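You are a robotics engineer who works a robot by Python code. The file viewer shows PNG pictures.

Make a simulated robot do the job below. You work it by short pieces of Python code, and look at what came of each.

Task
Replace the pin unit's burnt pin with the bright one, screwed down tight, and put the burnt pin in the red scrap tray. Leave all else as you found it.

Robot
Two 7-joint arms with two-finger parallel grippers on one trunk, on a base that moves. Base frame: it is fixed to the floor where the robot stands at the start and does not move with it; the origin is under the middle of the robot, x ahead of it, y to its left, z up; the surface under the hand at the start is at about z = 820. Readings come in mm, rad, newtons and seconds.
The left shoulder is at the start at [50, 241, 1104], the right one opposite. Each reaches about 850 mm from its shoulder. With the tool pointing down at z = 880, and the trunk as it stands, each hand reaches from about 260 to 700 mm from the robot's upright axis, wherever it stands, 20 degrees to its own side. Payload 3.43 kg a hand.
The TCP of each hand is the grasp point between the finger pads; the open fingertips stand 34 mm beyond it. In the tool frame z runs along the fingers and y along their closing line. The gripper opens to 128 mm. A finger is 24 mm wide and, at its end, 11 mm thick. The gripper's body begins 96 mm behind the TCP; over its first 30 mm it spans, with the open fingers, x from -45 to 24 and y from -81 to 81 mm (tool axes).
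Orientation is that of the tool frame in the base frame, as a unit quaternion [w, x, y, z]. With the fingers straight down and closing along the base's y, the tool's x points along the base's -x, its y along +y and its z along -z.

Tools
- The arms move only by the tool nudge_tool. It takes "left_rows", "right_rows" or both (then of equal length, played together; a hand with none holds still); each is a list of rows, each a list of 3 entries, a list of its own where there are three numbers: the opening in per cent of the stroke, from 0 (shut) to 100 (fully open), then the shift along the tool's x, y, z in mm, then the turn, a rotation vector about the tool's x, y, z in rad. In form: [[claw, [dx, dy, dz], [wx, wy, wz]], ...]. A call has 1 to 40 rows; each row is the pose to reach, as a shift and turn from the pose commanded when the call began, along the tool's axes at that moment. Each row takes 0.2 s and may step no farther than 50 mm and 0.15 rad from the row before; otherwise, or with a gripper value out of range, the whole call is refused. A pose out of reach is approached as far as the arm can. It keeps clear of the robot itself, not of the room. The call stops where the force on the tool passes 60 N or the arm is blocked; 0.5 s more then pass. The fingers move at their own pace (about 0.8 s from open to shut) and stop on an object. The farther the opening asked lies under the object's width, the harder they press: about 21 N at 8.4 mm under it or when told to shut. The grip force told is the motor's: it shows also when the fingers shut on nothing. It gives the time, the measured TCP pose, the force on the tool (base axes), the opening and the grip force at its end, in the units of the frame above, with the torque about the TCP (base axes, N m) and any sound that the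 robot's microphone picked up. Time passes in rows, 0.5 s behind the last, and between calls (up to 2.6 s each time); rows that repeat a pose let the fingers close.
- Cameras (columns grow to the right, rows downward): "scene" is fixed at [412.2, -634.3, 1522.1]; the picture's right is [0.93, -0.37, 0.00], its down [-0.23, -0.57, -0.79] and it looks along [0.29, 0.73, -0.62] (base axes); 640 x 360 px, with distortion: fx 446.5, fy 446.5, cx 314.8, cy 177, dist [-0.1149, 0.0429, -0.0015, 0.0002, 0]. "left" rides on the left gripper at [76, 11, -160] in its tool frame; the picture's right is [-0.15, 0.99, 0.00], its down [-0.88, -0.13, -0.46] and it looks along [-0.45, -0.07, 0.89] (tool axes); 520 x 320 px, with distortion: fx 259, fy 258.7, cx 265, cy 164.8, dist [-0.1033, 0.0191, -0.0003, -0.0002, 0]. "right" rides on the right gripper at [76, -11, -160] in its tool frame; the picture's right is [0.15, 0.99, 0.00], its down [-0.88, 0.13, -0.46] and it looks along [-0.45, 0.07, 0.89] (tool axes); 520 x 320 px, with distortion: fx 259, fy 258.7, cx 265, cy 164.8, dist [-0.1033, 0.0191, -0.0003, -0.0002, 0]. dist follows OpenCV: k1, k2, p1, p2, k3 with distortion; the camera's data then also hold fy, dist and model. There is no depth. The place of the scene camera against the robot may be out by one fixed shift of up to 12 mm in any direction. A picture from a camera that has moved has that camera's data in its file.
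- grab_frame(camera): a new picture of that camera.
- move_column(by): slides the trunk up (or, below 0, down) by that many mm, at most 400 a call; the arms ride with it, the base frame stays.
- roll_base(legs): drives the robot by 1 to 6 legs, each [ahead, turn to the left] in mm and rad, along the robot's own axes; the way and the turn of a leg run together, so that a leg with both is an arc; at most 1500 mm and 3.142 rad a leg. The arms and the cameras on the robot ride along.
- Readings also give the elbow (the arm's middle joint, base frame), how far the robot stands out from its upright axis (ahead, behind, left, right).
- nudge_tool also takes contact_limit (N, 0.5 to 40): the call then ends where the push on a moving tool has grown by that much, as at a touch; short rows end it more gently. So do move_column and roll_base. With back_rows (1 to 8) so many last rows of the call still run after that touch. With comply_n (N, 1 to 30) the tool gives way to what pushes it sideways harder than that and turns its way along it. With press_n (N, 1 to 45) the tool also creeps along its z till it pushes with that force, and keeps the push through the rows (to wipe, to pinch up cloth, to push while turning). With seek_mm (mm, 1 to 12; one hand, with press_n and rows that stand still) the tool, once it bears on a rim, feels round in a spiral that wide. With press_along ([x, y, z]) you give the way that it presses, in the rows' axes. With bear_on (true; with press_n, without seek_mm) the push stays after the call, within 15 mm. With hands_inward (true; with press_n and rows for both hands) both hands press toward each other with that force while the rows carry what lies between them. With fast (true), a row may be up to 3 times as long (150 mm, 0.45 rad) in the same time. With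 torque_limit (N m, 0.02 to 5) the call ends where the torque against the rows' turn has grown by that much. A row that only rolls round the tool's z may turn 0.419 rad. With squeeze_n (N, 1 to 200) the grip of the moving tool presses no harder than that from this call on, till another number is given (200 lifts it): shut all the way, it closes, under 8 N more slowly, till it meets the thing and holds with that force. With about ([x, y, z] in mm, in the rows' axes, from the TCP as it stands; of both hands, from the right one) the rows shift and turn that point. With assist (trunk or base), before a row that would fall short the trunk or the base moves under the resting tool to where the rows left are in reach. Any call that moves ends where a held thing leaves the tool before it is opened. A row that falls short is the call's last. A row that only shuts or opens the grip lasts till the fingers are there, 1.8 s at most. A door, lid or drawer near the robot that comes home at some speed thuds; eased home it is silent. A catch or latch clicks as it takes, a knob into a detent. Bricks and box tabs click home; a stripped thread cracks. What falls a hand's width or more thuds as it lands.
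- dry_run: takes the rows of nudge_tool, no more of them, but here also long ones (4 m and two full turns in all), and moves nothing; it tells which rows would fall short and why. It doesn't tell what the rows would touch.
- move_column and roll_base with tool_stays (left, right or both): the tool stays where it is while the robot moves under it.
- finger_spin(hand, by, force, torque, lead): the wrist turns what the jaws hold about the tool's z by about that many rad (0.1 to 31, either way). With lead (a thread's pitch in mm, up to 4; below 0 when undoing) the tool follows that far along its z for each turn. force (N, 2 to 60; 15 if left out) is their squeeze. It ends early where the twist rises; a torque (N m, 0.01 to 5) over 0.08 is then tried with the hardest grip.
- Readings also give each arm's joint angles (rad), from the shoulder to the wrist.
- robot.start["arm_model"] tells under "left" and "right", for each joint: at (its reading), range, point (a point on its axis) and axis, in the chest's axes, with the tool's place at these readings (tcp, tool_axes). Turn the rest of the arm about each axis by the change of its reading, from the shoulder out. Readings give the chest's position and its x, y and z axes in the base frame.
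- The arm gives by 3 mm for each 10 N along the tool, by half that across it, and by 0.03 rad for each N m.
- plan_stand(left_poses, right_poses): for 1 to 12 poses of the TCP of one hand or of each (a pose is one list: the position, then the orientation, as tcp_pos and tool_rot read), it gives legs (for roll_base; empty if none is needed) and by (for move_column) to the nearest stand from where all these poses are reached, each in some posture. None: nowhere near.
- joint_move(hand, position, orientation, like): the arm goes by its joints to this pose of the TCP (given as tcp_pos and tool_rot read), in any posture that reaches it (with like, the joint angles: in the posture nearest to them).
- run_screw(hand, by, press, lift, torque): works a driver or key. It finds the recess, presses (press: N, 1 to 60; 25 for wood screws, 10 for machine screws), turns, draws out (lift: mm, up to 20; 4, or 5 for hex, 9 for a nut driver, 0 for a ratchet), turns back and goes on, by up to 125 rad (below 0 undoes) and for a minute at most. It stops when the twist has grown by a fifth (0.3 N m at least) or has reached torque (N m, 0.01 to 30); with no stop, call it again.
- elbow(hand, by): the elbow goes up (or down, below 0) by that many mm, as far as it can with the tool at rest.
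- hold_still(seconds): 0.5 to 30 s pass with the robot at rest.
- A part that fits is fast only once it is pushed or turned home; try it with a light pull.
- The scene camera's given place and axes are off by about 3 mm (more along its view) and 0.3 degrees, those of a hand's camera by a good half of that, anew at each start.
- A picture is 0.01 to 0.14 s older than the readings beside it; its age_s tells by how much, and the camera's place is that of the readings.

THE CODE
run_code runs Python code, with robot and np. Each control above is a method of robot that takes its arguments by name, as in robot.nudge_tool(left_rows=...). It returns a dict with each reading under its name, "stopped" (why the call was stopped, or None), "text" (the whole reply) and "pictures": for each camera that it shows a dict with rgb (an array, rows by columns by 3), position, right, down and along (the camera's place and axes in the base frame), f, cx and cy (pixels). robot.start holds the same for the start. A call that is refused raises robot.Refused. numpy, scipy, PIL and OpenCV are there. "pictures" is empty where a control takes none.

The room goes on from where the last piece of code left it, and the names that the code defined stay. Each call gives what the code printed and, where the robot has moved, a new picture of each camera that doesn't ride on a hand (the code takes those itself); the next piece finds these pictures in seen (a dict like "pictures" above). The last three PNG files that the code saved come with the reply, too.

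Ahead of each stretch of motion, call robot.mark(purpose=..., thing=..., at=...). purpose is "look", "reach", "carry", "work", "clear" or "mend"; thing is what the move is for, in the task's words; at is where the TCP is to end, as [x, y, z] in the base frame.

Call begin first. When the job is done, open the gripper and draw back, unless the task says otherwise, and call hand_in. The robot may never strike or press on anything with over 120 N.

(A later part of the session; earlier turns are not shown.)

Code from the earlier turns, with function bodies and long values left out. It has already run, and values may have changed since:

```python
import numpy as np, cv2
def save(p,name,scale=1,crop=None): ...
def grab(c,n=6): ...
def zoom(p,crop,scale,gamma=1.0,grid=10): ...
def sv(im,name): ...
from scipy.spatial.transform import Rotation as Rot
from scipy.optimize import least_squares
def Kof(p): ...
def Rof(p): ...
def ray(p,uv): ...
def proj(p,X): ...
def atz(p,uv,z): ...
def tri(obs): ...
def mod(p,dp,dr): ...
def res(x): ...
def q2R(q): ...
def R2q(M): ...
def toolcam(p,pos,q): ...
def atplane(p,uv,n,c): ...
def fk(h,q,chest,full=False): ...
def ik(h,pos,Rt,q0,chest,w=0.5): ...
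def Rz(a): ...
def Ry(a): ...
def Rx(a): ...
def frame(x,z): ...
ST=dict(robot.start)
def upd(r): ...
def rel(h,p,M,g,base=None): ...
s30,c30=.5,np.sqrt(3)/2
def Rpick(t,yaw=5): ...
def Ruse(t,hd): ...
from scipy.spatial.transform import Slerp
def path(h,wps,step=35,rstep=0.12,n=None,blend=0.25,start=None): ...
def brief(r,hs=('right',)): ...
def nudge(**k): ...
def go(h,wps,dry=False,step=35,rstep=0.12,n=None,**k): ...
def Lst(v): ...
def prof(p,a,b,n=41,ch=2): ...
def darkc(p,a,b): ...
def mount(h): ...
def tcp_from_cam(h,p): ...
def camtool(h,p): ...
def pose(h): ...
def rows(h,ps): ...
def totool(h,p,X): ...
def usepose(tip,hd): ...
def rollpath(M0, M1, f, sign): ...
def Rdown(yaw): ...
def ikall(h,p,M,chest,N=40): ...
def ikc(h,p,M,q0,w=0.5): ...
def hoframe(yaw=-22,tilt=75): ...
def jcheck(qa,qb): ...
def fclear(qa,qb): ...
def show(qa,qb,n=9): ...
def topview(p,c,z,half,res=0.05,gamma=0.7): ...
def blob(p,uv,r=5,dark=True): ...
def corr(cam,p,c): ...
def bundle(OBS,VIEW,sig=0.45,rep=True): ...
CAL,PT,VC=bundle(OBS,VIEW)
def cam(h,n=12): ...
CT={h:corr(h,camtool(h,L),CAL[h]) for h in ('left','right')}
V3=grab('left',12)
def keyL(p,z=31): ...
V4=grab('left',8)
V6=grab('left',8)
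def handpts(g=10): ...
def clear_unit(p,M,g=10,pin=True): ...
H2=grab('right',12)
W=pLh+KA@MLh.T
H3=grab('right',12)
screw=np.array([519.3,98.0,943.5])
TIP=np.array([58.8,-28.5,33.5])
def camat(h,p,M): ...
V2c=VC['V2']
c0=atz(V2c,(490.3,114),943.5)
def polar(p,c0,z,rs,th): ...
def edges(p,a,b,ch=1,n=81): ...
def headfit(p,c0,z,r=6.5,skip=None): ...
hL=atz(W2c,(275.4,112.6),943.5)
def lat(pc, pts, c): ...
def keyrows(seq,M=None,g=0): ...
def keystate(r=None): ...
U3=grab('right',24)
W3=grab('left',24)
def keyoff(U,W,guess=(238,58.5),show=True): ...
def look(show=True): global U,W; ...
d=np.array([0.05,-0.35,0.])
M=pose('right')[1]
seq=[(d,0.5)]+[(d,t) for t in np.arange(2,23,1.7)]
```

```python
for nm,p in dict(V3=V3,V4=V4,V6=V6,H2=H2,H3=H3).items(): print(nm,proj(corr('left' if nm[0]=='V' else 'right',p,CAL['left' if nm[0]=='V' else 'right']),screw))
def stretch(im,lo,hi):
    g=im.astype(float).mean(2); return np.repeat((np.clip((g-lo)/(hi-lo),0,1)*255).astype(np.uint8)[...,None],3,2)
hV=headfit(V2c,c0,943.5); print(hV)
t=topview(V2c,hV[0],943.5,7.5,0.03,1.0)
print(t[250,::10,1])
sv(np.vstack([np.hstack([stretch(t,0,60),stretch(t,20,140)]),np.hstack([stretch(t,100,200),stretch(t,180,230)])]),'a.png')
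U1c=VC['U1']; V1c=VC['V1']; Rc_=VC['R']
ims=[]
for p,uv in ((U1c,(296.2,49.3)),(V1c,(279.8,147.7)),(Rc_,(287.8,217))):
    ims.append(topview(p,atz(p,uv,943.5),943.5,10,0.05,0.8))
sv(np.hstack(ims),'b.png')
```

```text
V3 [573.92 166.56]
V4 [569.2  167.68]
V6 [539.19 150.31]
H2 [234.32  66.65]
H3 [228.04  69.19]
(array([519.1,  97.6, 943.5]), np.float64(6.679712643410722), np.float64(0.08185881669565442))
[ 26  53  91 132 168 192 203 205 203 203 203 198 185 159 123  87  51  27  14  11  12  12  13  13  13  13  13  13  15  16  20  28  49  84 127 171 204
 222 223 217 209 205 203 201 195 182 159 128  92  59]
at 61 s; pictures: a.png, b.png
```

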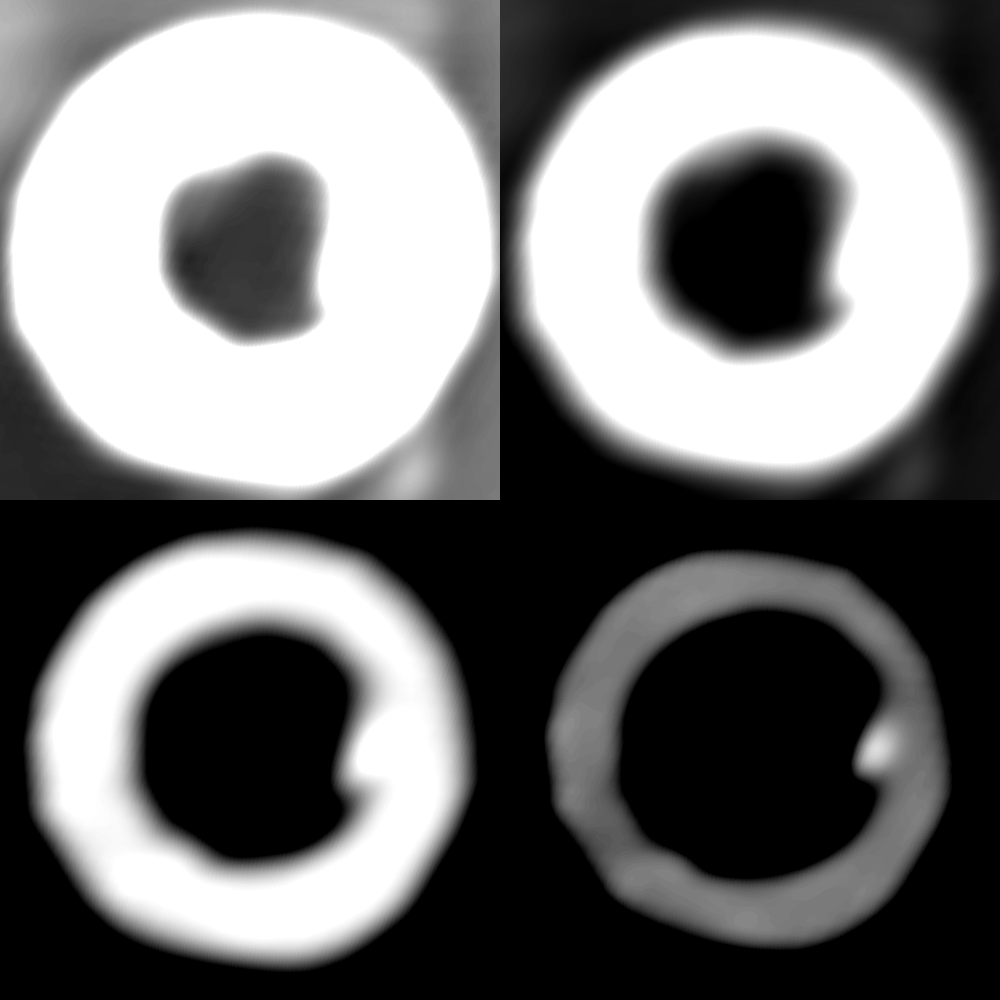

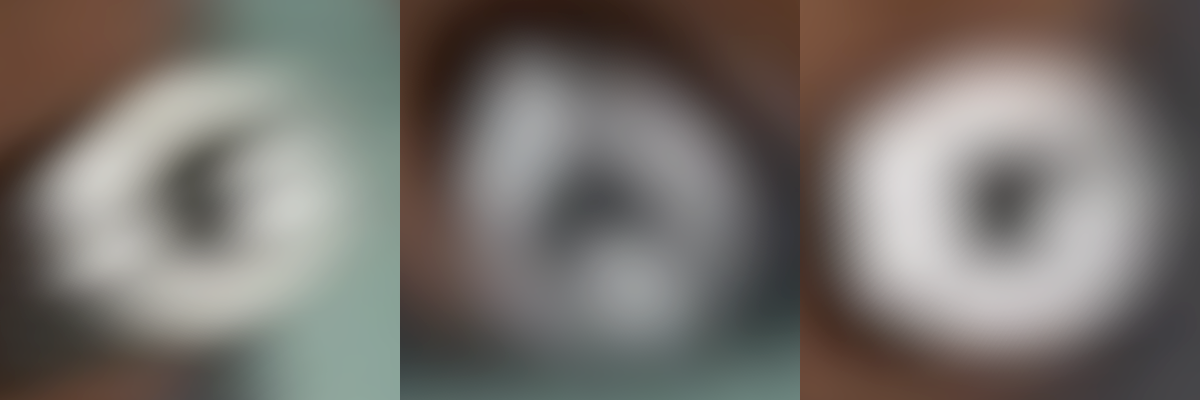

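```python
TIP=TIP+1.0*np.array([0,.5,c30])
d=np.array([0.6,-0.5,0.]); M=pose('right')[1]
robot.mark(purpose='work',thing='screw',at=Lst(pose('right')[0]+[16,10,-4]))
seq=[(d,t) for t in (1,3,5.5,8,10.5,12.5,14,15.2,16.4,17.4,18.4,19)]
r=nudge(right_rows=keyrows(seq,M),about=Lst(TIP),press_n=3,press_along=[float(a) for a in M.T@[0,0,-1]],torque_limit=0.15); keystate()
try: off=look()
except Exception as e: print(e)
```

```text
t 63.4 stopped: None
right [556.7, 50.0, 983.7] [0.158, 0.286, 0.821, 0.469] F [0.0, -0.4, 3.6] T [0.17, 0.15, -0.03] w 5.4 gf 21.0 q [1.991, 0.464, -2.098, 1.829, -2.281, 0.298, -0.412]
right joints allow a turn about the tool's z of: [4.887, -3.316] | chest position: [-0.3, 0.2, 1107.0]
tip [520.54  97.99 941.65] heading 51.9 axis [-0.01 -0.01 -1.  ] F [ 0.  -0.4  3.6] T about tip [ 0.01  0.02 -0.04]
head [238.98  57.08] (np.float64(6.644355031183037), np.float64(0.19856186443952756)) key pts [[247.02, 59.15], [249.98, 59.95], [254.02, 60.56], [257.02, 61.18]] 
latR [-0.34 -0.48 -0.35 -0.37] latL [0.3  0.46 0.59 0.72] key minus screw [0.55 0.01]
at 63 s; pictures: scene, a.png, b.png, c.png
```

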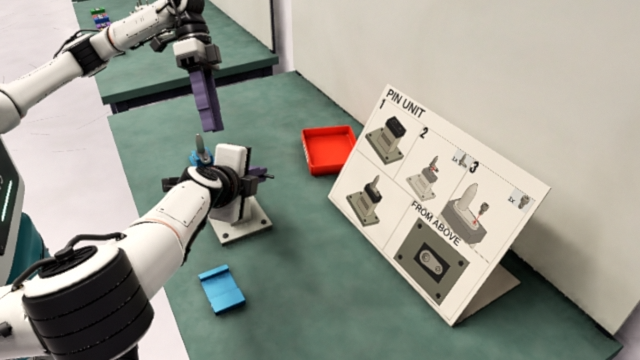

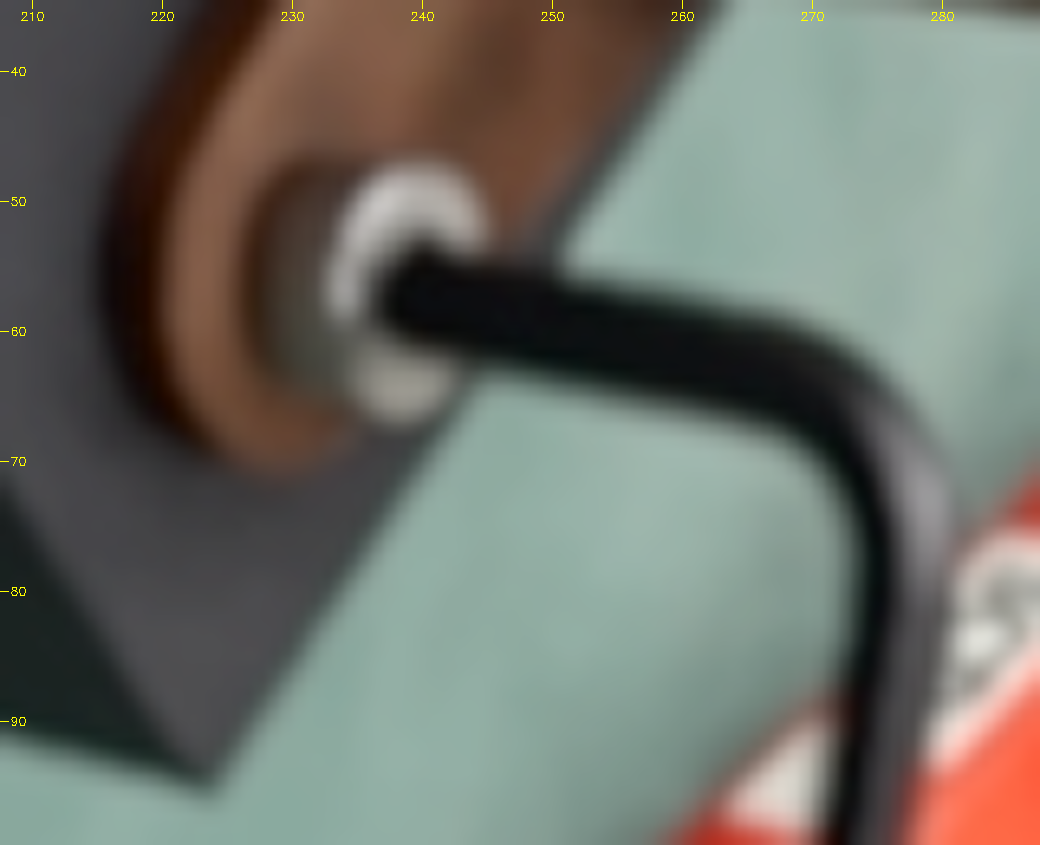

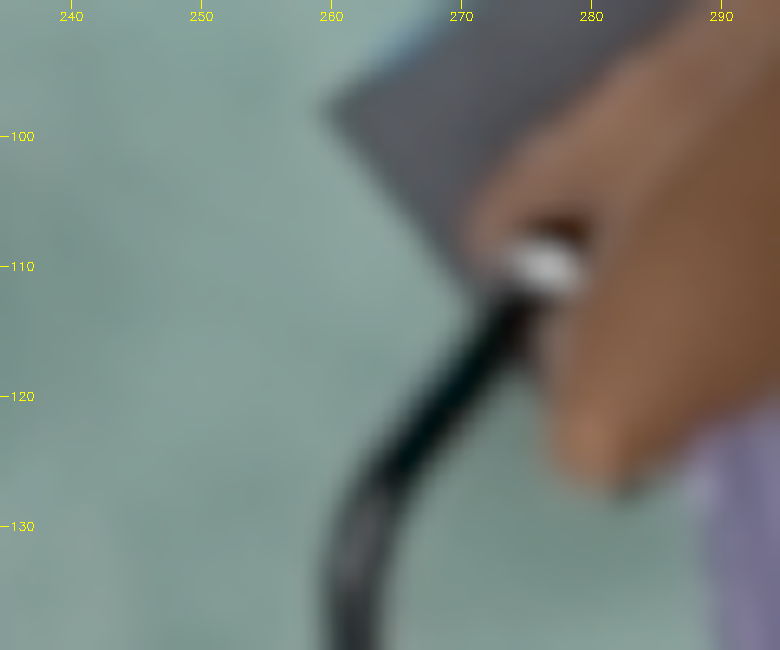

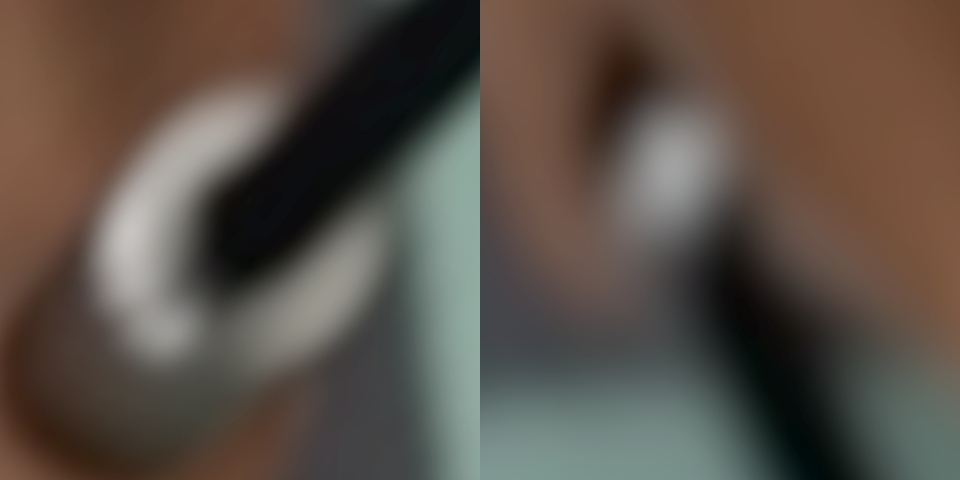

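```python
d=np.array([-0.5,0.0,0.]); M=pose('right')[1]
robot.mark(purpose='work',thing='screw',at=Lst(pose('right')[0]+[0,0,-4]))
seq=[(d,0),(d,0)]
for i in range(1,16):
    rr_=min(0.75,0.25+0.05*i); a=i*np.pi/3
    seq.append((d+rr_*np.array([np.cos(a),np.sin(a),0]),0))
seq+=[(d,0),(d,0)]
r=nudge(right_rows=keyrows(seq,M),about=Lst(TIP),press_n=3.5,press_along=[float(a) for a in M.T@[0,0,-1]]); keystate()
try: off=look()
except Exception as e: print(e)
```

```text
t 67.5 stopped: None
right [556.4, 50.0, 983.7] [0.158, 0.286, 0.821, 0.469] F [-0.3, 1.6, 2.6] T [0.15, 0.08, -0.01] w 5.4 gf 20.9 q [1.988, 0.466, -2.093, 1.833, -2.281, 0.304, -0.415]
right joints allow a turn about the tool's z of: [4.887, -3.316] | chest position: [-0.2, 0.4, 1107.0]
tip [520.43  98.06 941.61] heading 51.8 axis [-0.01 -0.   -1.  ] F [-0.3  1.6  2.6] T about tip [-0.04 -0.03  0.03]
head [239.06  57.07] (np.float64(6.61496717567338), np.float64(0.16693870006135536)) key pts [[247.02, 59.17], [249.98, 59.93], [254.02, 60.55], [257.01, 61.19]] 
latR [-0.37 -0.49 -0.37 -0.4 ] latL [0.11 0.24 0.36 0.44] key minus screw [ 0.38 -0.19]
at 68 s; pictures: scene, a.png, b.png, c.png
```

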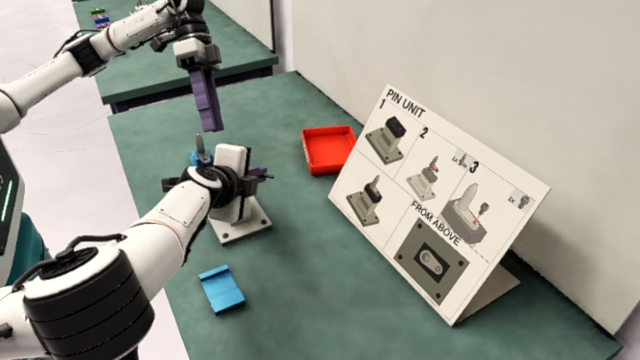

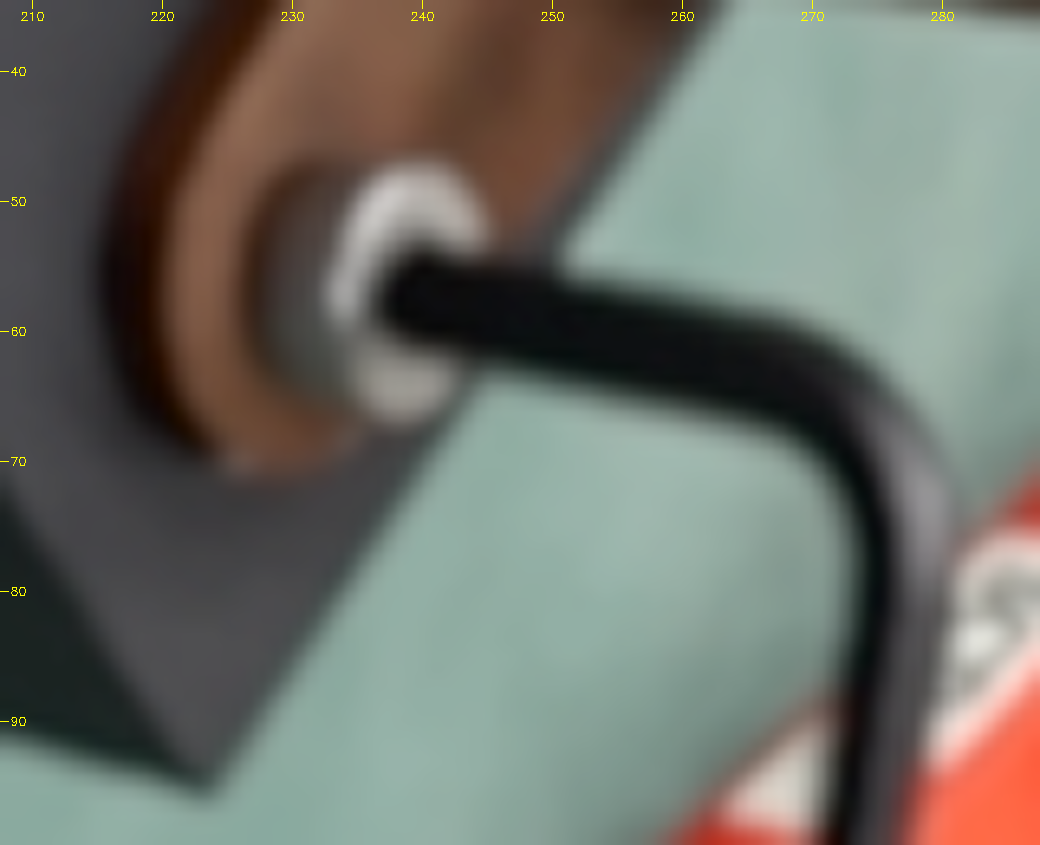

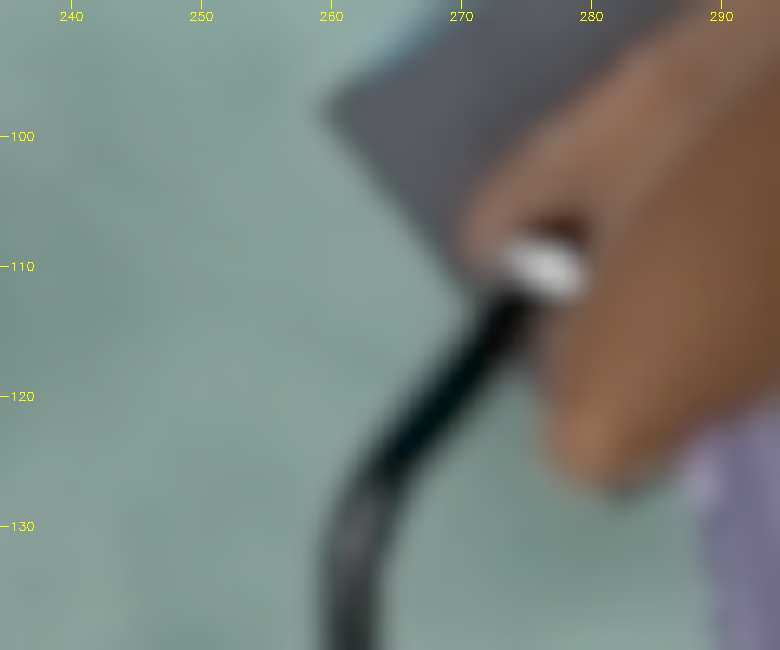

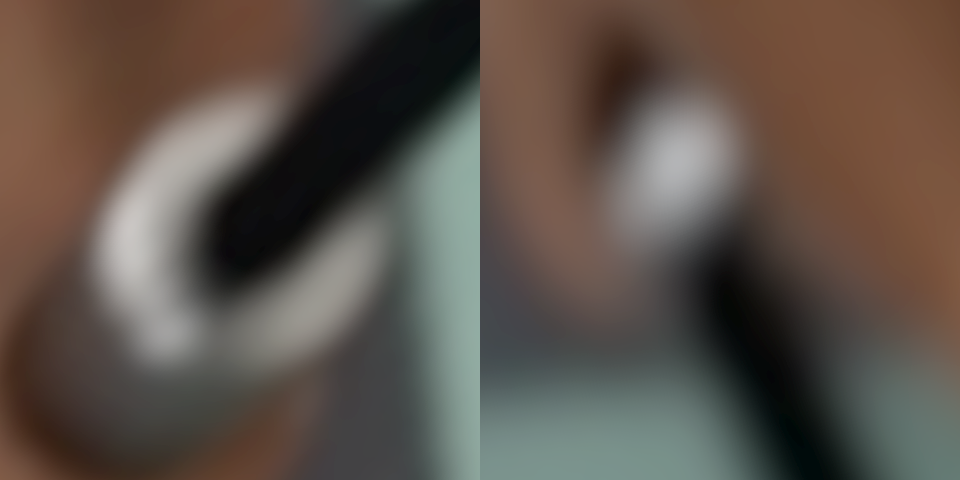

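```python
d=np.array([-0.5,0.4,0.]); M=pose('right')[1]
robot.mark(purpose='work',thing='screw',at=Lst(pose('right')[0]+[0,0,-4]))
seq=[(d,0),(d,0)]+[(d,t) for t in (1.2,2.4,3.6,4.8,6,7,7,5.5,4,2.5,1,-0.5,-2,-3.5,-5,-6.5,-8)]
r=nudge(right_rows=keyrows(seq,M),about=Lst(TIP),press_n=6,press_along=[float(a) for a in M.T@[0,0,-1]],torque_limit=0.2); keystate()
try: off=look()
except Exception as e: print(e)
```

```text
t 71.8 stopped: None
right [549.4, 45.4, 983.6] [0.19, 0.343, 0.797, 0.459] F [0.2, -0.1, 5.2] T [0.32, 0.18, 0.03] w 5.5 gf 20.8 q [1.878, 0.499, -1.941, 1.923, -2.426, 0.574, -0.279]
right joints allow a turn about the tool's z of: [4.712, -3.491] | chest position: [-0.3, 0.3, 1107.0]
tip [518.58  99.25 940.99] heading 43.9 axis [-0.01  0.   -1.  ] F [ 0.2 -0.1  5.2] T about tip [0.05 0.03 0.04]
head [239.9   57.83] (np.float64(6.562619146612103), np.float64(0.16995566849831545)) key pts [[247.1, 58.58], [250.06, 59.36], [254.07, 60.21], [257.05, 60.93]] 
latR [0.4  0.26 0.2  0.11] latL [-0.91 -0.83 -0.74 -0.65] key minus screw [-0.73 -0.27]
at 72 s; pictures: scene, a.png, b.png, c.png
```

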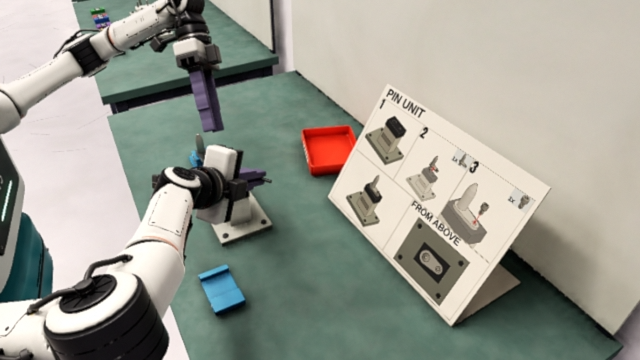

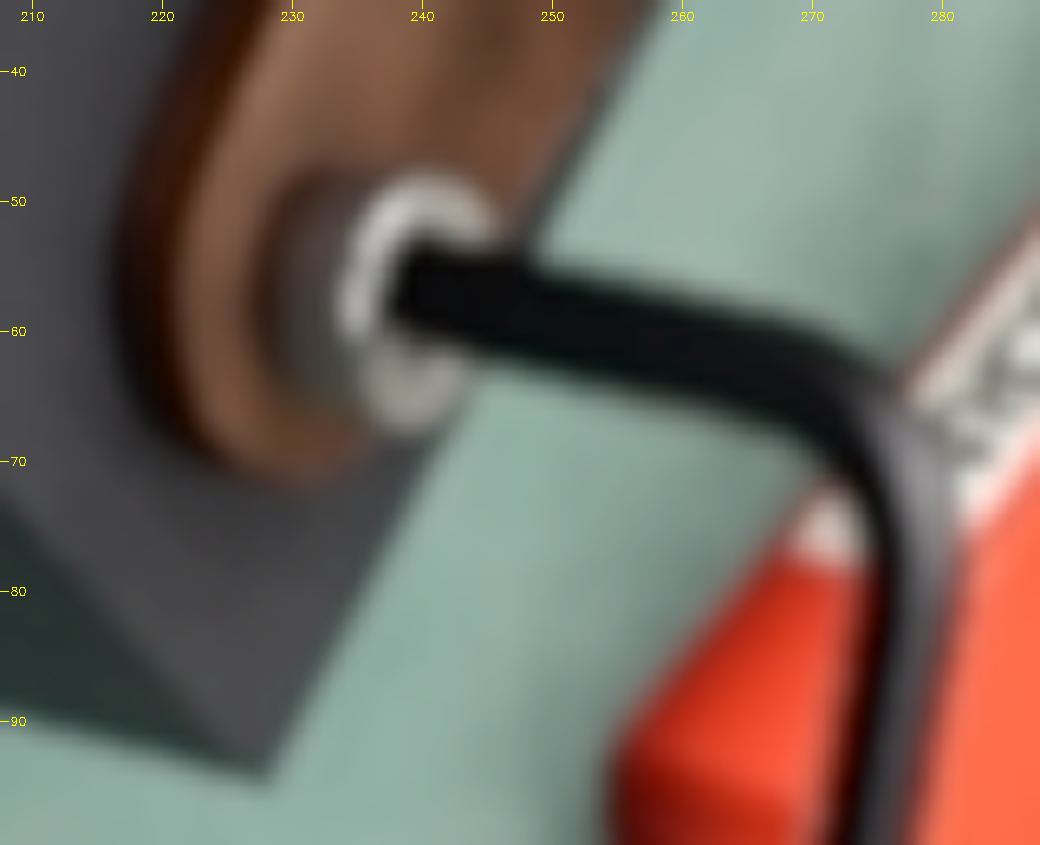

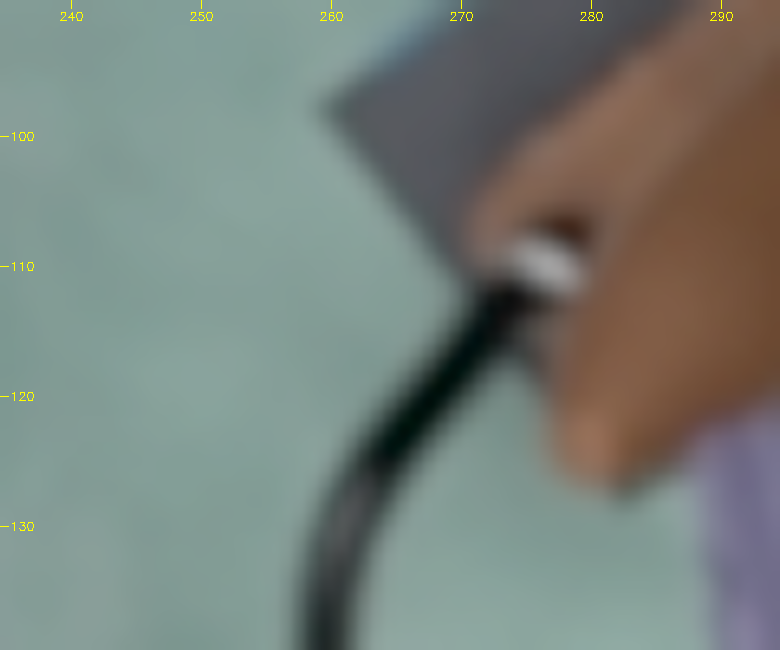

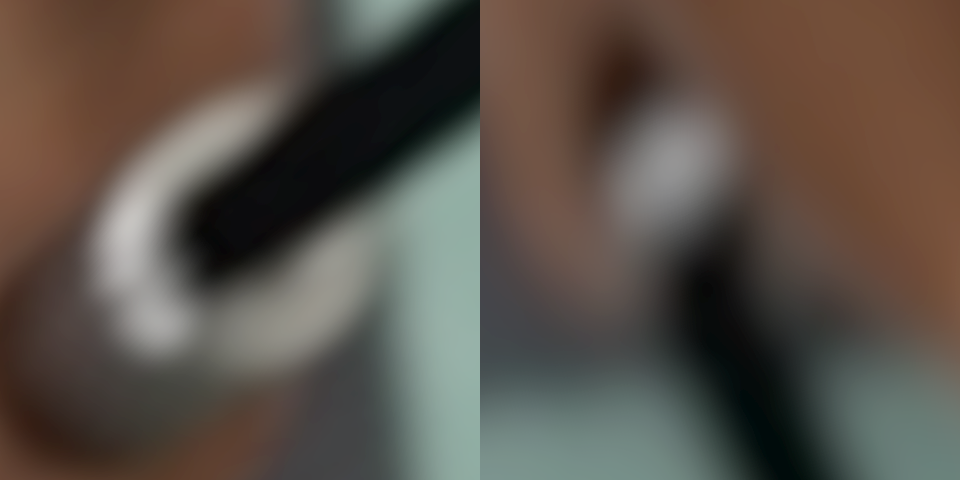

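```python
def densehand(g):
    P=[[x,y,z] for x in (-45,-10,24) for y in np.linspace(-81,81,7) for z in (-96,-126,-150)]
    P+=[[55*np.cos(a),55*np.sin(a),z] for a in np.arange(0,6.28,.6) for z in (-170,-210,-250,-290)]
    P+=[[x,y,z] for x in (40,70,98) for y in (-35,0,35) for z in (-190,-150)]
    P+=[[x,s*(g*.64+t),z] for x in (-12,12) for s in (-1,1) for z in np.arange(-90,35,15.5) for t in (0,11 if z>-8 else 16)]
    return np.array(P,float)
from scipy.spatial import cKDTree
RW=np.vstack([usepose(screw,h)[0]+np.vstack([densehand(4),[[x,0,17] for x in range(-34,60,8)]])@usepose(screw,h)[1].T for h in range(-10,100,10)])
tree=cKDTree(RW)
def clr(p,M,g):
    W=p+densehand(g)@M.T
    d1=np.linalg.norm(np.c_[W[:,0]-515,W[:,1]-138,np.maximum(W[:,2]-992,0)],axis=1)-9
    Q=(W-[517,119,0])@Rz(7); d2=np.linalg.norm(np.c_[np.maximum(abs(Q[:,0])-25,0),np.maximum(abs(Q[:,1])-43,0),np.maximum(Q[:,2]-944,0)],axis=1)
    return min(d1.min(),d2.min()),tree.query(W)[0].min()
best=[]; qLn=np.array(ST['left_joint angles'])
for yaw in (-24,-10):
  for tilt in (-25,-36,-48):
    M=Rx(tilt)@Rdown(yaw)
    for x in range(420,520,12):
      for y in range(130,230,12):
        for z in range(970,1070,12):
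            p=np.array([x,y,z],float); c=camat('left',p,M); d=c['position']-screw; D=np.linalg.norm(d); az=np.degrees(np.arctan2(d[1],d[0]))
            if az<125 or D>275: continue
            uv=proj(c,[screw,screw+[0,0,22]])
            # fingers (opening 100) must not hide the head
            if uv[:,1].max()>200 or uv[:,0].min()<200 or uv[:,0].max()>330 or uv[:,1].min()<20: continue
            a,b=clr(p,M,100)
            if a>22 and b>40: best.append((round(D),round(az),yaw,tilt,p,uv[0],round(a),round(b)))
best.sort(key=lambda t:t[0])
for b in best[:14]: print(b,ikc('left',b[4],Rx(b[3])@Rdown(b[2]),qLn))
```

```text
at 72 s; pictures: none, as the robot has not moved
```

```python
def hidden(p,M,g,X):
    o=p+M@CT['left']['position']; t=np.linspace(0,1,80)[:,None]
    for Xi in X:
        Pw=o*(1-t)+Xi*t; Pt=(Pw-p)@M
        fin=(abs(Pt[:,0])<15)&(abs(Pt[:,1])>g*.64-3)&(abs(Pt[:,1])<g*.64+19)&(Pt[:,2]<38)&(Pt[:,2]>-96)
        body=(Pt[:,0]<28)&(Pt[:,2]<-92)
        pin=(np.hypot(Pw[:,0]-515,Pw[:,1]-138)<13)&(Pw[:,2]<995)
        if (fin|body|pin).any(): return True
    return False
tg=[screw+[7*np.cos(a),7*np.sin(a),0] for a in (0.8,3.9)]+[screw,screw+[0,0,20]]
best=[]
for yaw in (-24,):
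  for tilt in (-25,-36):
    M=Rx(tilt)@Rdown(yaw)
    for x in range(424,530,12):
      for y in range(140,240,12):
        for z in range(985,1080,12):
            p=np.array([x,y,z],float); c=camat('left',p,M); d=c['position']-screw; D=np.linalg.norm(d); az=np.degrees(np.arctan2(d[1],d[0]))
            if az<120 or D>305: continue
            uv=proj(c,screw)
            if uv[1]<25 or hidden(p,M,34,tg): continue
            a,b=clr(p,M,34)
            if a>22 and b>30: best.append((round(D),round(az),yaw,tilt,p,uv,round(a),round(b)))
best.sort(key=lambda t:t[0]); print(len(best),clr(*pose('left'),34))
for b in best[:14]: print(b,ikc('left',b[4],Rx(b[3])@Rdown(b[2]),qLn))
```

```text
9 (np.float64(36.460672216724106), np.float64(75.4674181133838))
(271, 130, -24, -25, array([ 460.,  140., 1009.]), array([284.78, 175.07]), 23, 31) (array([ 1.61,  0.81, -1.24,  1.72, -1.23,  1.57, -2.59]), np.float64(0.0))
(286, 128, -24, -25, array([ 460.,  152., 1021.]), array([279.24, 170.41]), 29, 35) (array([ 1.64,  0.83, -1.24,  1.7 , -1.2 ,  1.59, -2.61]), np.float64(0.0))
(290, 125, -24, -36, array([ 448.,  164., 1009.]), array([285.82, 178.39]), 28, 31) (array([ 1.31,  0.92, -0.9 ,  1.78, -1.21,  1.57, -2.67]), np.float64(0.0))
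(293, 126, -24, -25, array([ 460.,  164., 1021.]), array([270.76, 172.81]), 34, 34) (array([ 1.63,  0.86, -1.23,  1.7 , -1.2 ,  1.61, -2.63]), np.float64(0.0))
(294, 128, -24, -25, array([ 460.,  152., 1033.]), array([282.59, 163.75]), 29, 36) (array([ 1.67,  0.83, -1.25,  1.68, -1.18,  1.6 , -2.61]), np.float64(0.0))
(297, 126, -24, -25, array([ 448.,  176., 1009.]), array([264.53, 189.54]), 38, 31) (array([ 1.58,  0.92, -1.2 ,  1.76, -1.21,  1.6 , -2.64]), np.float64(0.0))
(299, 125, -24, -25, array([ 472.,  152., 1045.]), array([280.49, 149.51]), 22, 47) (array([ 1.71,  0.79, -1.27,  1.61, -1.17,  1.63, -2.64]), np.float64(0.0))
(301, 126, -24, -25, array([ 460.,  164., 1033.]), array([274.27, 166.23]), 34, 34) (array([ 1.67,  0.85, -1.24,  1.68, -1.18,  1.62, -2.63]), np.float64(0.0))
(305, 125, -24, -25, array([ 448.,  188., 1009.]), array([256.7 , 191.39]), 44, 31) (array([ 1.57,  0.94, -1.18,  1.76, -1.21,  1.62, -2.66]), np.float64(0.0))
at 72 s; pictures: none, as the robot has not moved
```

```python
WL=(np.array([461,150,1022.]),Rx(-25)@Rdown(-24)); print(clr(*WL,34),hidden(*WL,34,tg))
pl0,Ml0=pose('left')
psL=path('left',[((pl0+WL[0])/2+[-10,4,8],Slerp([0,1],Rot.from_matrix([Ml0,WL[1]]))(.5).as_matrix(),34),(WL[0],WL[1],34)],n=6)
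print([np.round(clr(p,M,34)) for p,M,g in psL])
rr=keyrows([([0,0,z],0) for z in (1.5,3,4.5,4.8,4.8,4.8)])
robot.mark(purpose='look',thing='screw',at=Lst(WL[0]))
nudge(left_rows=rows('left',psL),right_rows=rr); keystate()
U=grab('right',40); W=grab('left',40); Wc=corr('left',W,CAL['left']); u=proj(Wc,screw).astype(int); print(u)
sv(zoom(U,(215,35,288,90),13,0.7),'a.png'); sv(zoom(W,(u[0]-32,u[1]-20,u[0]+22,u[1]+30),16,0.7),'b.png')
```

```text
(np.float64(26.98212359113699), np.float64(36.48795083821476)) False
[array([35., 72.]), array([33., 60.]), array([31., 46.]), array([28., 38.]), array([27., 36.]), array([27., 36.])]
t 73.5 stopped: None
left [461.8, 150.9, 1024.2] [0.045, 0.204, 0.954, -0.214] F [0.6, 0.5, 0.3] T [0.03, 0.01, -0.01] w 43.0 gf 0.1 q [1.63, 0.827, -1.234, 1.7, -1.206, 1.59, -2.613]
right [547.9, 44.7, 984.0] [0.194, 0.341, 0.799, 0.455] F [0.5, -0.1, 0.3] T [0.0, -0.01, 0.02] w 5.4 gf 20.9 q [1.892, 0.496, -1.944, 1.925, -2.41, 0.579, -0.29]
left joints allow a turn about the tool's z of: [0.349, -6.109] | right joints allow a turn about the tool's z of: [4.712, -3.491] | chest position: [-0.0, 0.4, 1107.0]
tip [518.79  98.31 943.46] heading 43.9 axis [-0.01 -0.01 -1.  ] F [ 0.5 -0.1  0.3] T about tip [-0.01  0.    0.04]
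[280 168]
at 73 s; pictures: scene, a.png, b.png
```

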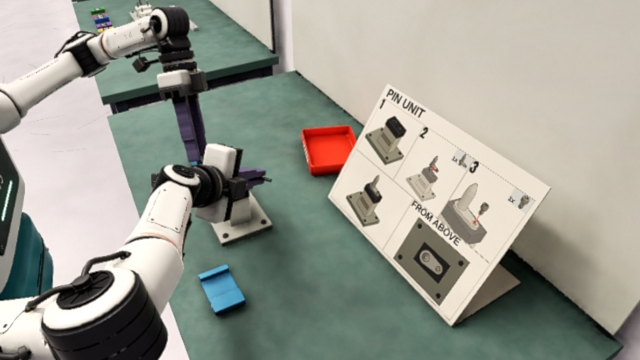

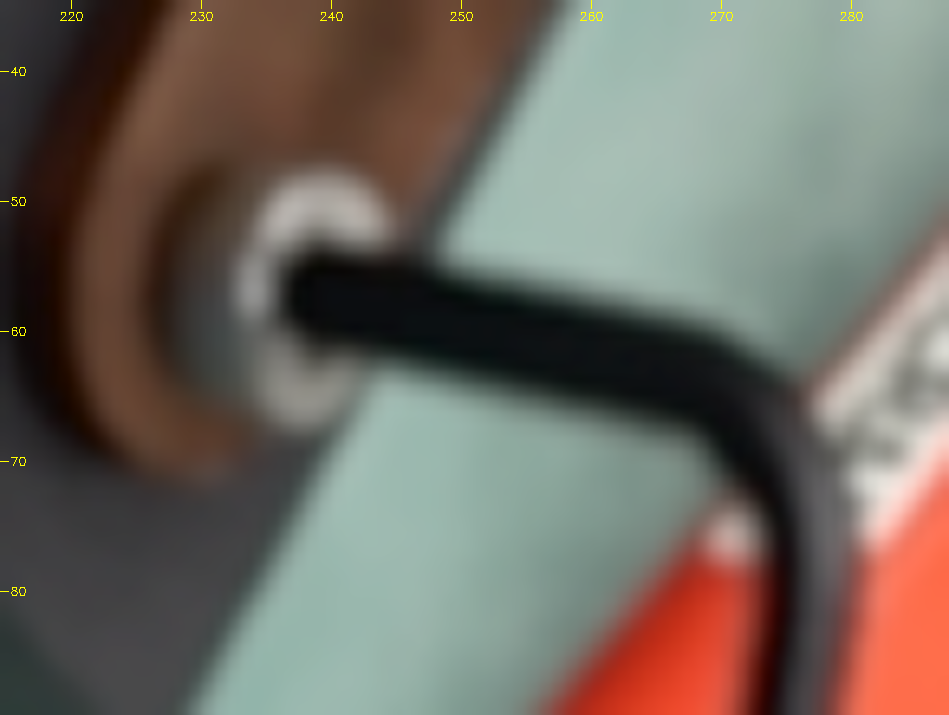

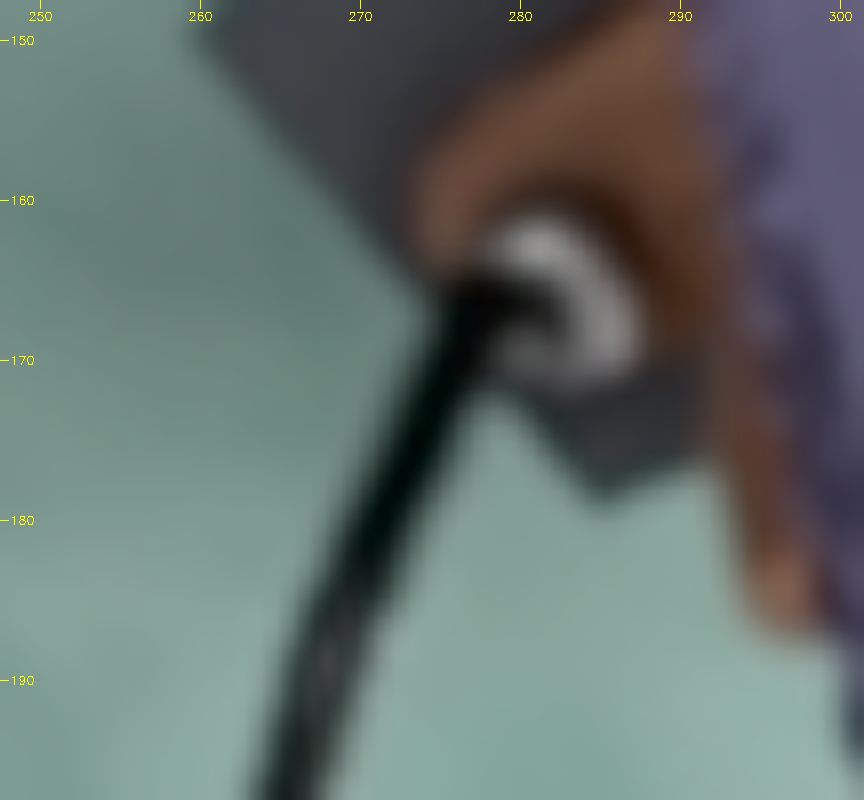

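```python
c0=atz(Wc,(281.3,166.7),943.5); az=np.degrees(np.arctan2(*(c0-Wc['position'])[1::-1])); print(az)
def headfit2(p,c0,z,skip,r=6.75,thr=25):
    th=np.radians(np.arange(0,360,10)); rs=np.arange(4.0,10,.1); c=np.array(c0[:2],float)
    for it in range(4):
        I=polar(p,c,z,rs,th); pts=[]
        for t,a in zip(th,I):
            if skip(np.degrees(t)): continue
            i=np.argmax(a[:18]); hi=a[i]; lo=a[i:].min()
            if hi-lo<thr: continue
            k=i+np.argmax(a[i:]<(hi+lo)/2); rr=np.interp((hi+lo)/2,[a[k],a[k-1]],[rs[k],rs[k-1]])
            pts.append(c+rr*np.array([np.cos(t),np.sin(t)]))
        pts=np.array(pts); s=least_squares(lambda x:np.r_[np.linalg.norm(pts-x[:2],axis=1)-x[2],3*(x[2]-r)],np.r_[c,r],loss='soft_l1',f_scale=.2); c=s.x[:2]
    return np.r_[c,z],s.x[2],np.std(s.fun),len(pts)
f=headfit2(Wc,c0,943.5,lambda t:abs((t-260+180)%360-180)<75); print(f,proj(Wc,f[0])); hL=f[0]
def keyoff(U,W,guess=(238,58),gL=0):
    Uc=corr('right',U,CAL['right']); Wc=corr('left',W,CAL['left'])
    aR=[edges(U,(u+1,v-7.5),(u-1,v+7.5)) for u,v in [(247,59.3),(250,59.8),(254,60.7),(257,61.3)]]
    c0=atz(Uc,guess,943.5); az=np.degrees(np.arctan2(*(c0-Uc['position'])[1::-1]))
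    hR=headfit(Uc,c0,943.5,skip=lambda t:abs((t-az+180)%360-180)<55 or abs((t-az)%360-180)<30)
    oR,nR=lat(Uc,[a[0] for a in aR],hR[0]); out=[]
    for h in (13,15,17,19,21):
        uv=proj(Wc,hL+[0,0,h])+[gL,0]; out.append(edges(W,(uv[0]-6,uv[1]-2.2),(uv[0]+6,uv[1]+2.2))[0])
    oL,nL=lat(Wc,out,hL)
    off=np.linalg.solve(np.array([nR[:2],nL[:2]]),[oR[:,0].mean(),oL[:,0].mean()])
    print('head',proj(Uc,hR[0]),'key pts',np.array([a[0] for a in aR]).round(2).tolist(),'\nlatR',oR[:,0],'latL',oL[:,0],'key minus screw',off)
    t=np.hstack([topview(Uc,hR[0],943.5,12,0.05),topview(Wc,hL,943.5,12,0.05)])
    for x in (240,720): cv2.circle(t,(x,240),130,(0,255,0),1); cv2.circle(t,(x,240),3,(0,255,0),1)
    sv(t,'c.png'); return off
def look(gL=0):
    global U,W
    U=grab('right',20); W=grab('left',20)
    sv(zoom(U,(215,35,288,90),13,0.7),'a.png'); sv(zoom(W,(252,148,302,198),14,0.7),'b.png')
    return keyoff(U,W,gL=gL)
off=keyoff(U,W,gL=-3)
```

```text
-52.663593431870474
(array([517.87, 100.37, 943.5 ]), np.float64(6.815352934607125), np.float64(0.2903538042210765), 21) [281.34 166.82]
head [238.54  57.67] key pts [[247.02, 59.13], [250.02, 59.67], [254.02, 60.52], [257.01, 61.2]] 
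latR [0.16 0.21 0.18 0.14] latL [-3.26 -3.09 -3.02 -3.01 -2.99] key minus screw [-2.53 -1.75]
at 73 s; pictures: c.png
```

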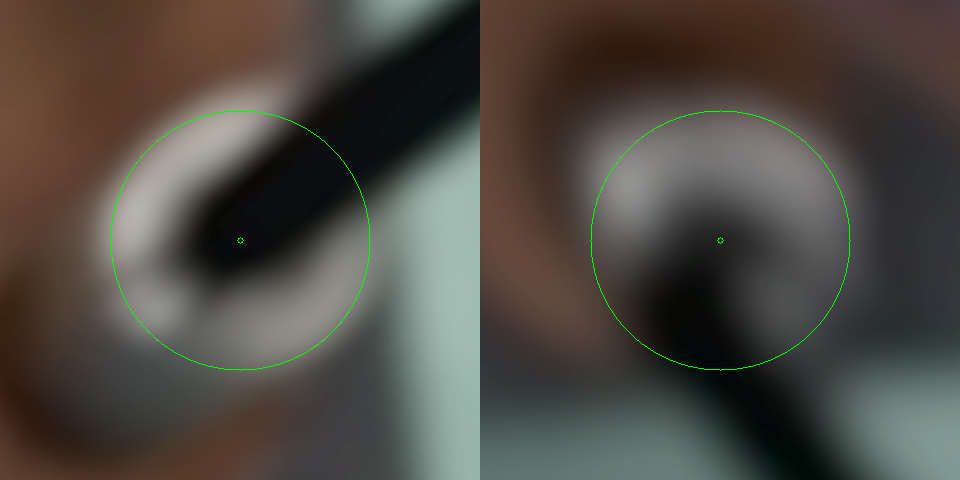

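```python
TIP=TIP-2.0*np.array([0,.5,c30])
d=np.r_[-off,0]
robot.mark(purpose='work',thing='screw',at=Lst(pose('right')[0]+d+[0,0,-5]))
seq=[(d*.6+[0,0,0.5],0),(d+[0,0,0.5],0),(d,0)]+[(d+[0,0,-z],0) for z in np.arange(0.7,8.1,0.7)]
nudge(right_rows=keyrows(seq),contact_limit=2.5); keystate()
off=look()
```

```text
t 76.8 stopped: stopped in row 14 (right hand): the force on the tool changed by as much as was asked; the commanded pose now lies on the row's line, as far along as the tool got
right [551.5, 46.0, 979.0] [0.193, 0.342, 0.799, 0.456] F [0.3, 0.8, 0.9] T [0.07, -0.01, -0.03] w 5.4 gf 20.8 q [1.869, 0.49, -1.941, 1.913, -2.428, 0.579, -0.288]
right joints allow a turn about the tool's z of: [4.712, -3.491] | chest position: [-0.0, 0.4, 1106.9] | stopped in row 14 (right hand): the force on the tool changed by as much as was asked; the commanded pose now lies on the row's line, as far along as the tool got
tip [520.57  97.73 937.6 ] heading 43.8 axis [-0.01 -0.   -1.  ] F [0.3 0.8 0.9] T about tip [-0.01 -0.03  0.01]
head [242.53  57.81] key pts [[247.04, 59.03], [250.02, 59.67], [254.03, 60.46], [257.02, 61.14]] 
latR [-0.21 -0.24 -0.22 -0.27] latL [-0.44 -0.18  0.02  0.14  0.28] key minus screw [ 0.11 -0.21]
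at 77 s; pictures: scene, a.png, b.png, c.png
```

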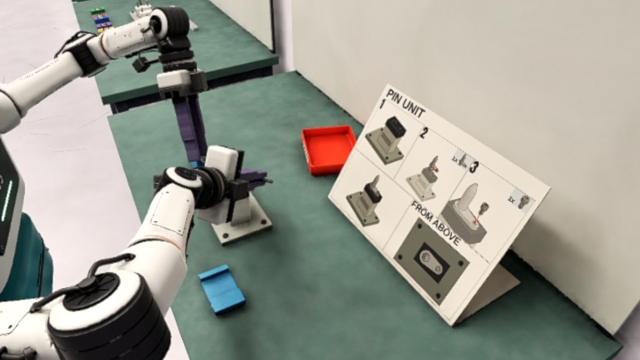

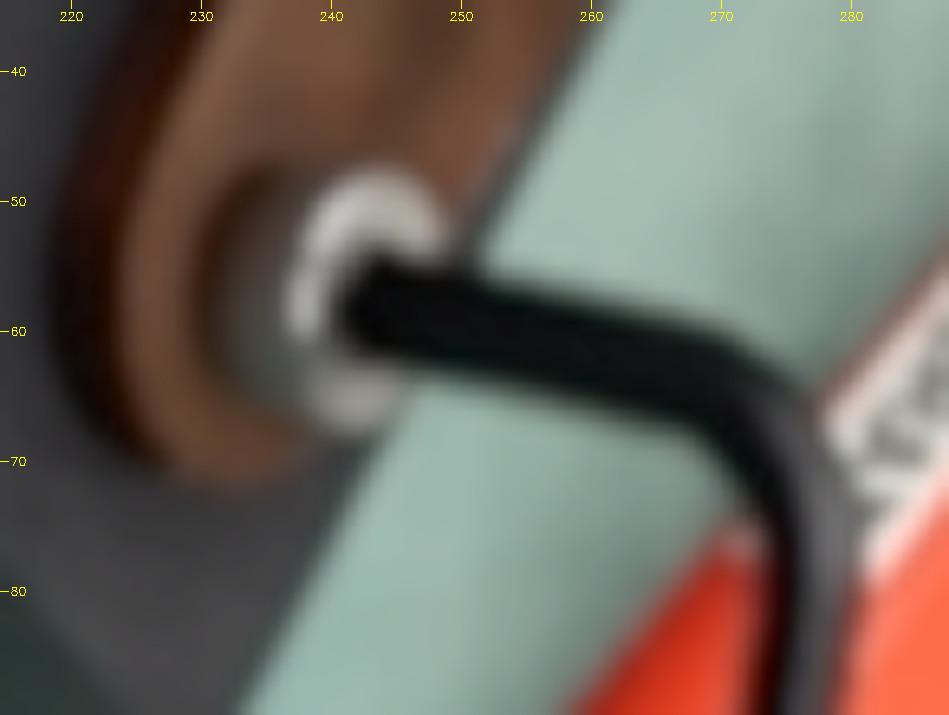

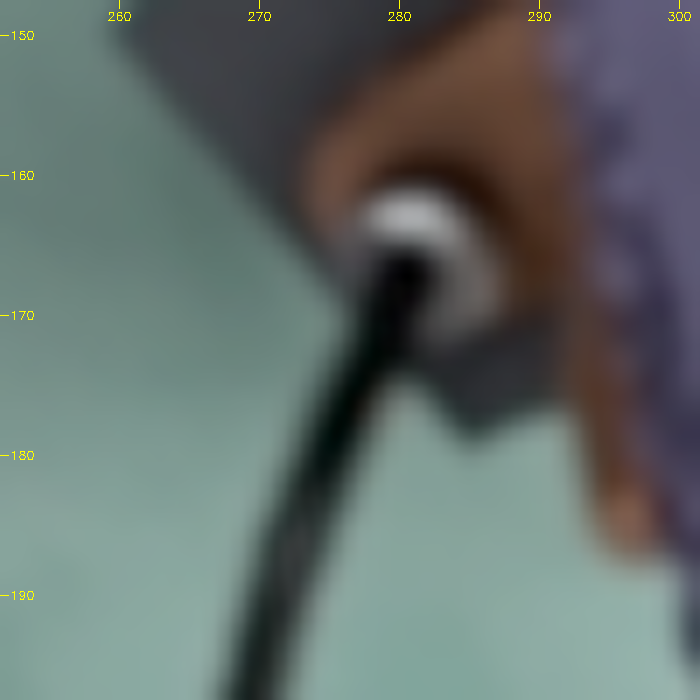

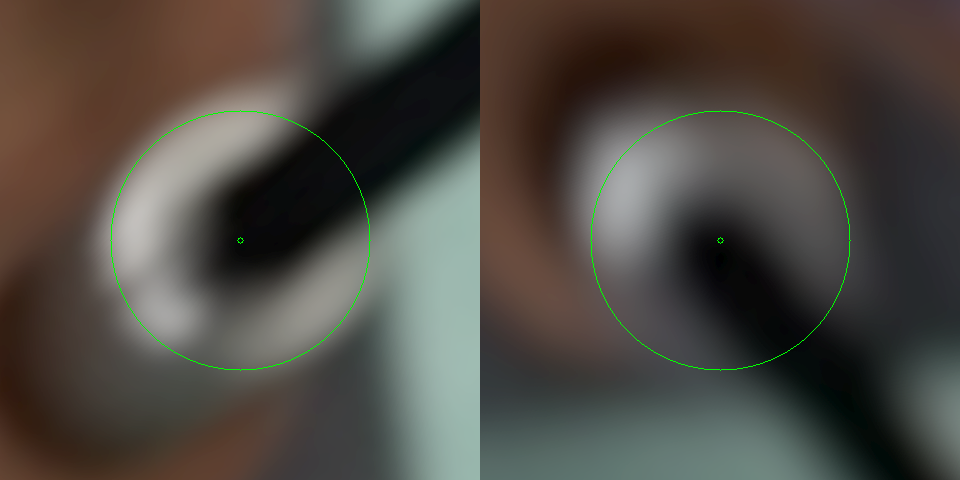

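```python
def keyturn(seq,press=3,**k):
    """seq: (angle deg, tangential lead mm); lead is along the turned heading"""
    M=pose('right')[1]; hd=np.arctan2(M[1,0],M[0,0])-np.pi/2
    sq=[(a*np.array([np.cos(hd+np.radians(t)),np.sin(hd+np.radians(t)),0]),t) for t,a in seq]
    if press: k.update(press_n=press,press_along=[float(a) for a in M.T@[0,0,-1]])
    r=nudge(right_rows=keyrows(sq,M),about=Lst(TIP),**k); keystate(); return r
def pics():
    global U,W
    U=grab('right',10); W=grab('left',10)
    sv(zoom(U,(215,35,295,140),8,0.7),'a.png'); sv(zoom(W,(235,145,305,225),10,0.7),'b.png')
robot.mark(purpose='work',thing='screw',at=Lst(usepose(screw-[0,0,5],54)[0]))
keyturn([(1,0),(2.5,0),(4,0),(5.5,0),(7,0),(8.5,0),(10,0)],torque_limit=0.2); pics()
```

```text
t 78.5 stopped: None
right [560.0, 52.3, 978.4] [0.15, 0.271, 0.826, 0.471] F [-0.8, -4.1, 4.5] T [0.04, 0.06, 0.07] w 5.4 gf 21.3 q [1.977, 0.454, -2.107, 1.791, -2.203, 0.244, -0.52]
right joints allow a turn about the tool's z of: [4.887, -3.316] | chest position: [-0.4, 0.3, 1107.0]
tip [520.35  98.6  937.48] heading 54.0 axis [-0.01 -0.   -1.  ] F [-0.8 -4.1  4.5] T about tip [ 0.   -0.15 -0.13]
at 78 s; pictures: scene, a.png, b.png
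```

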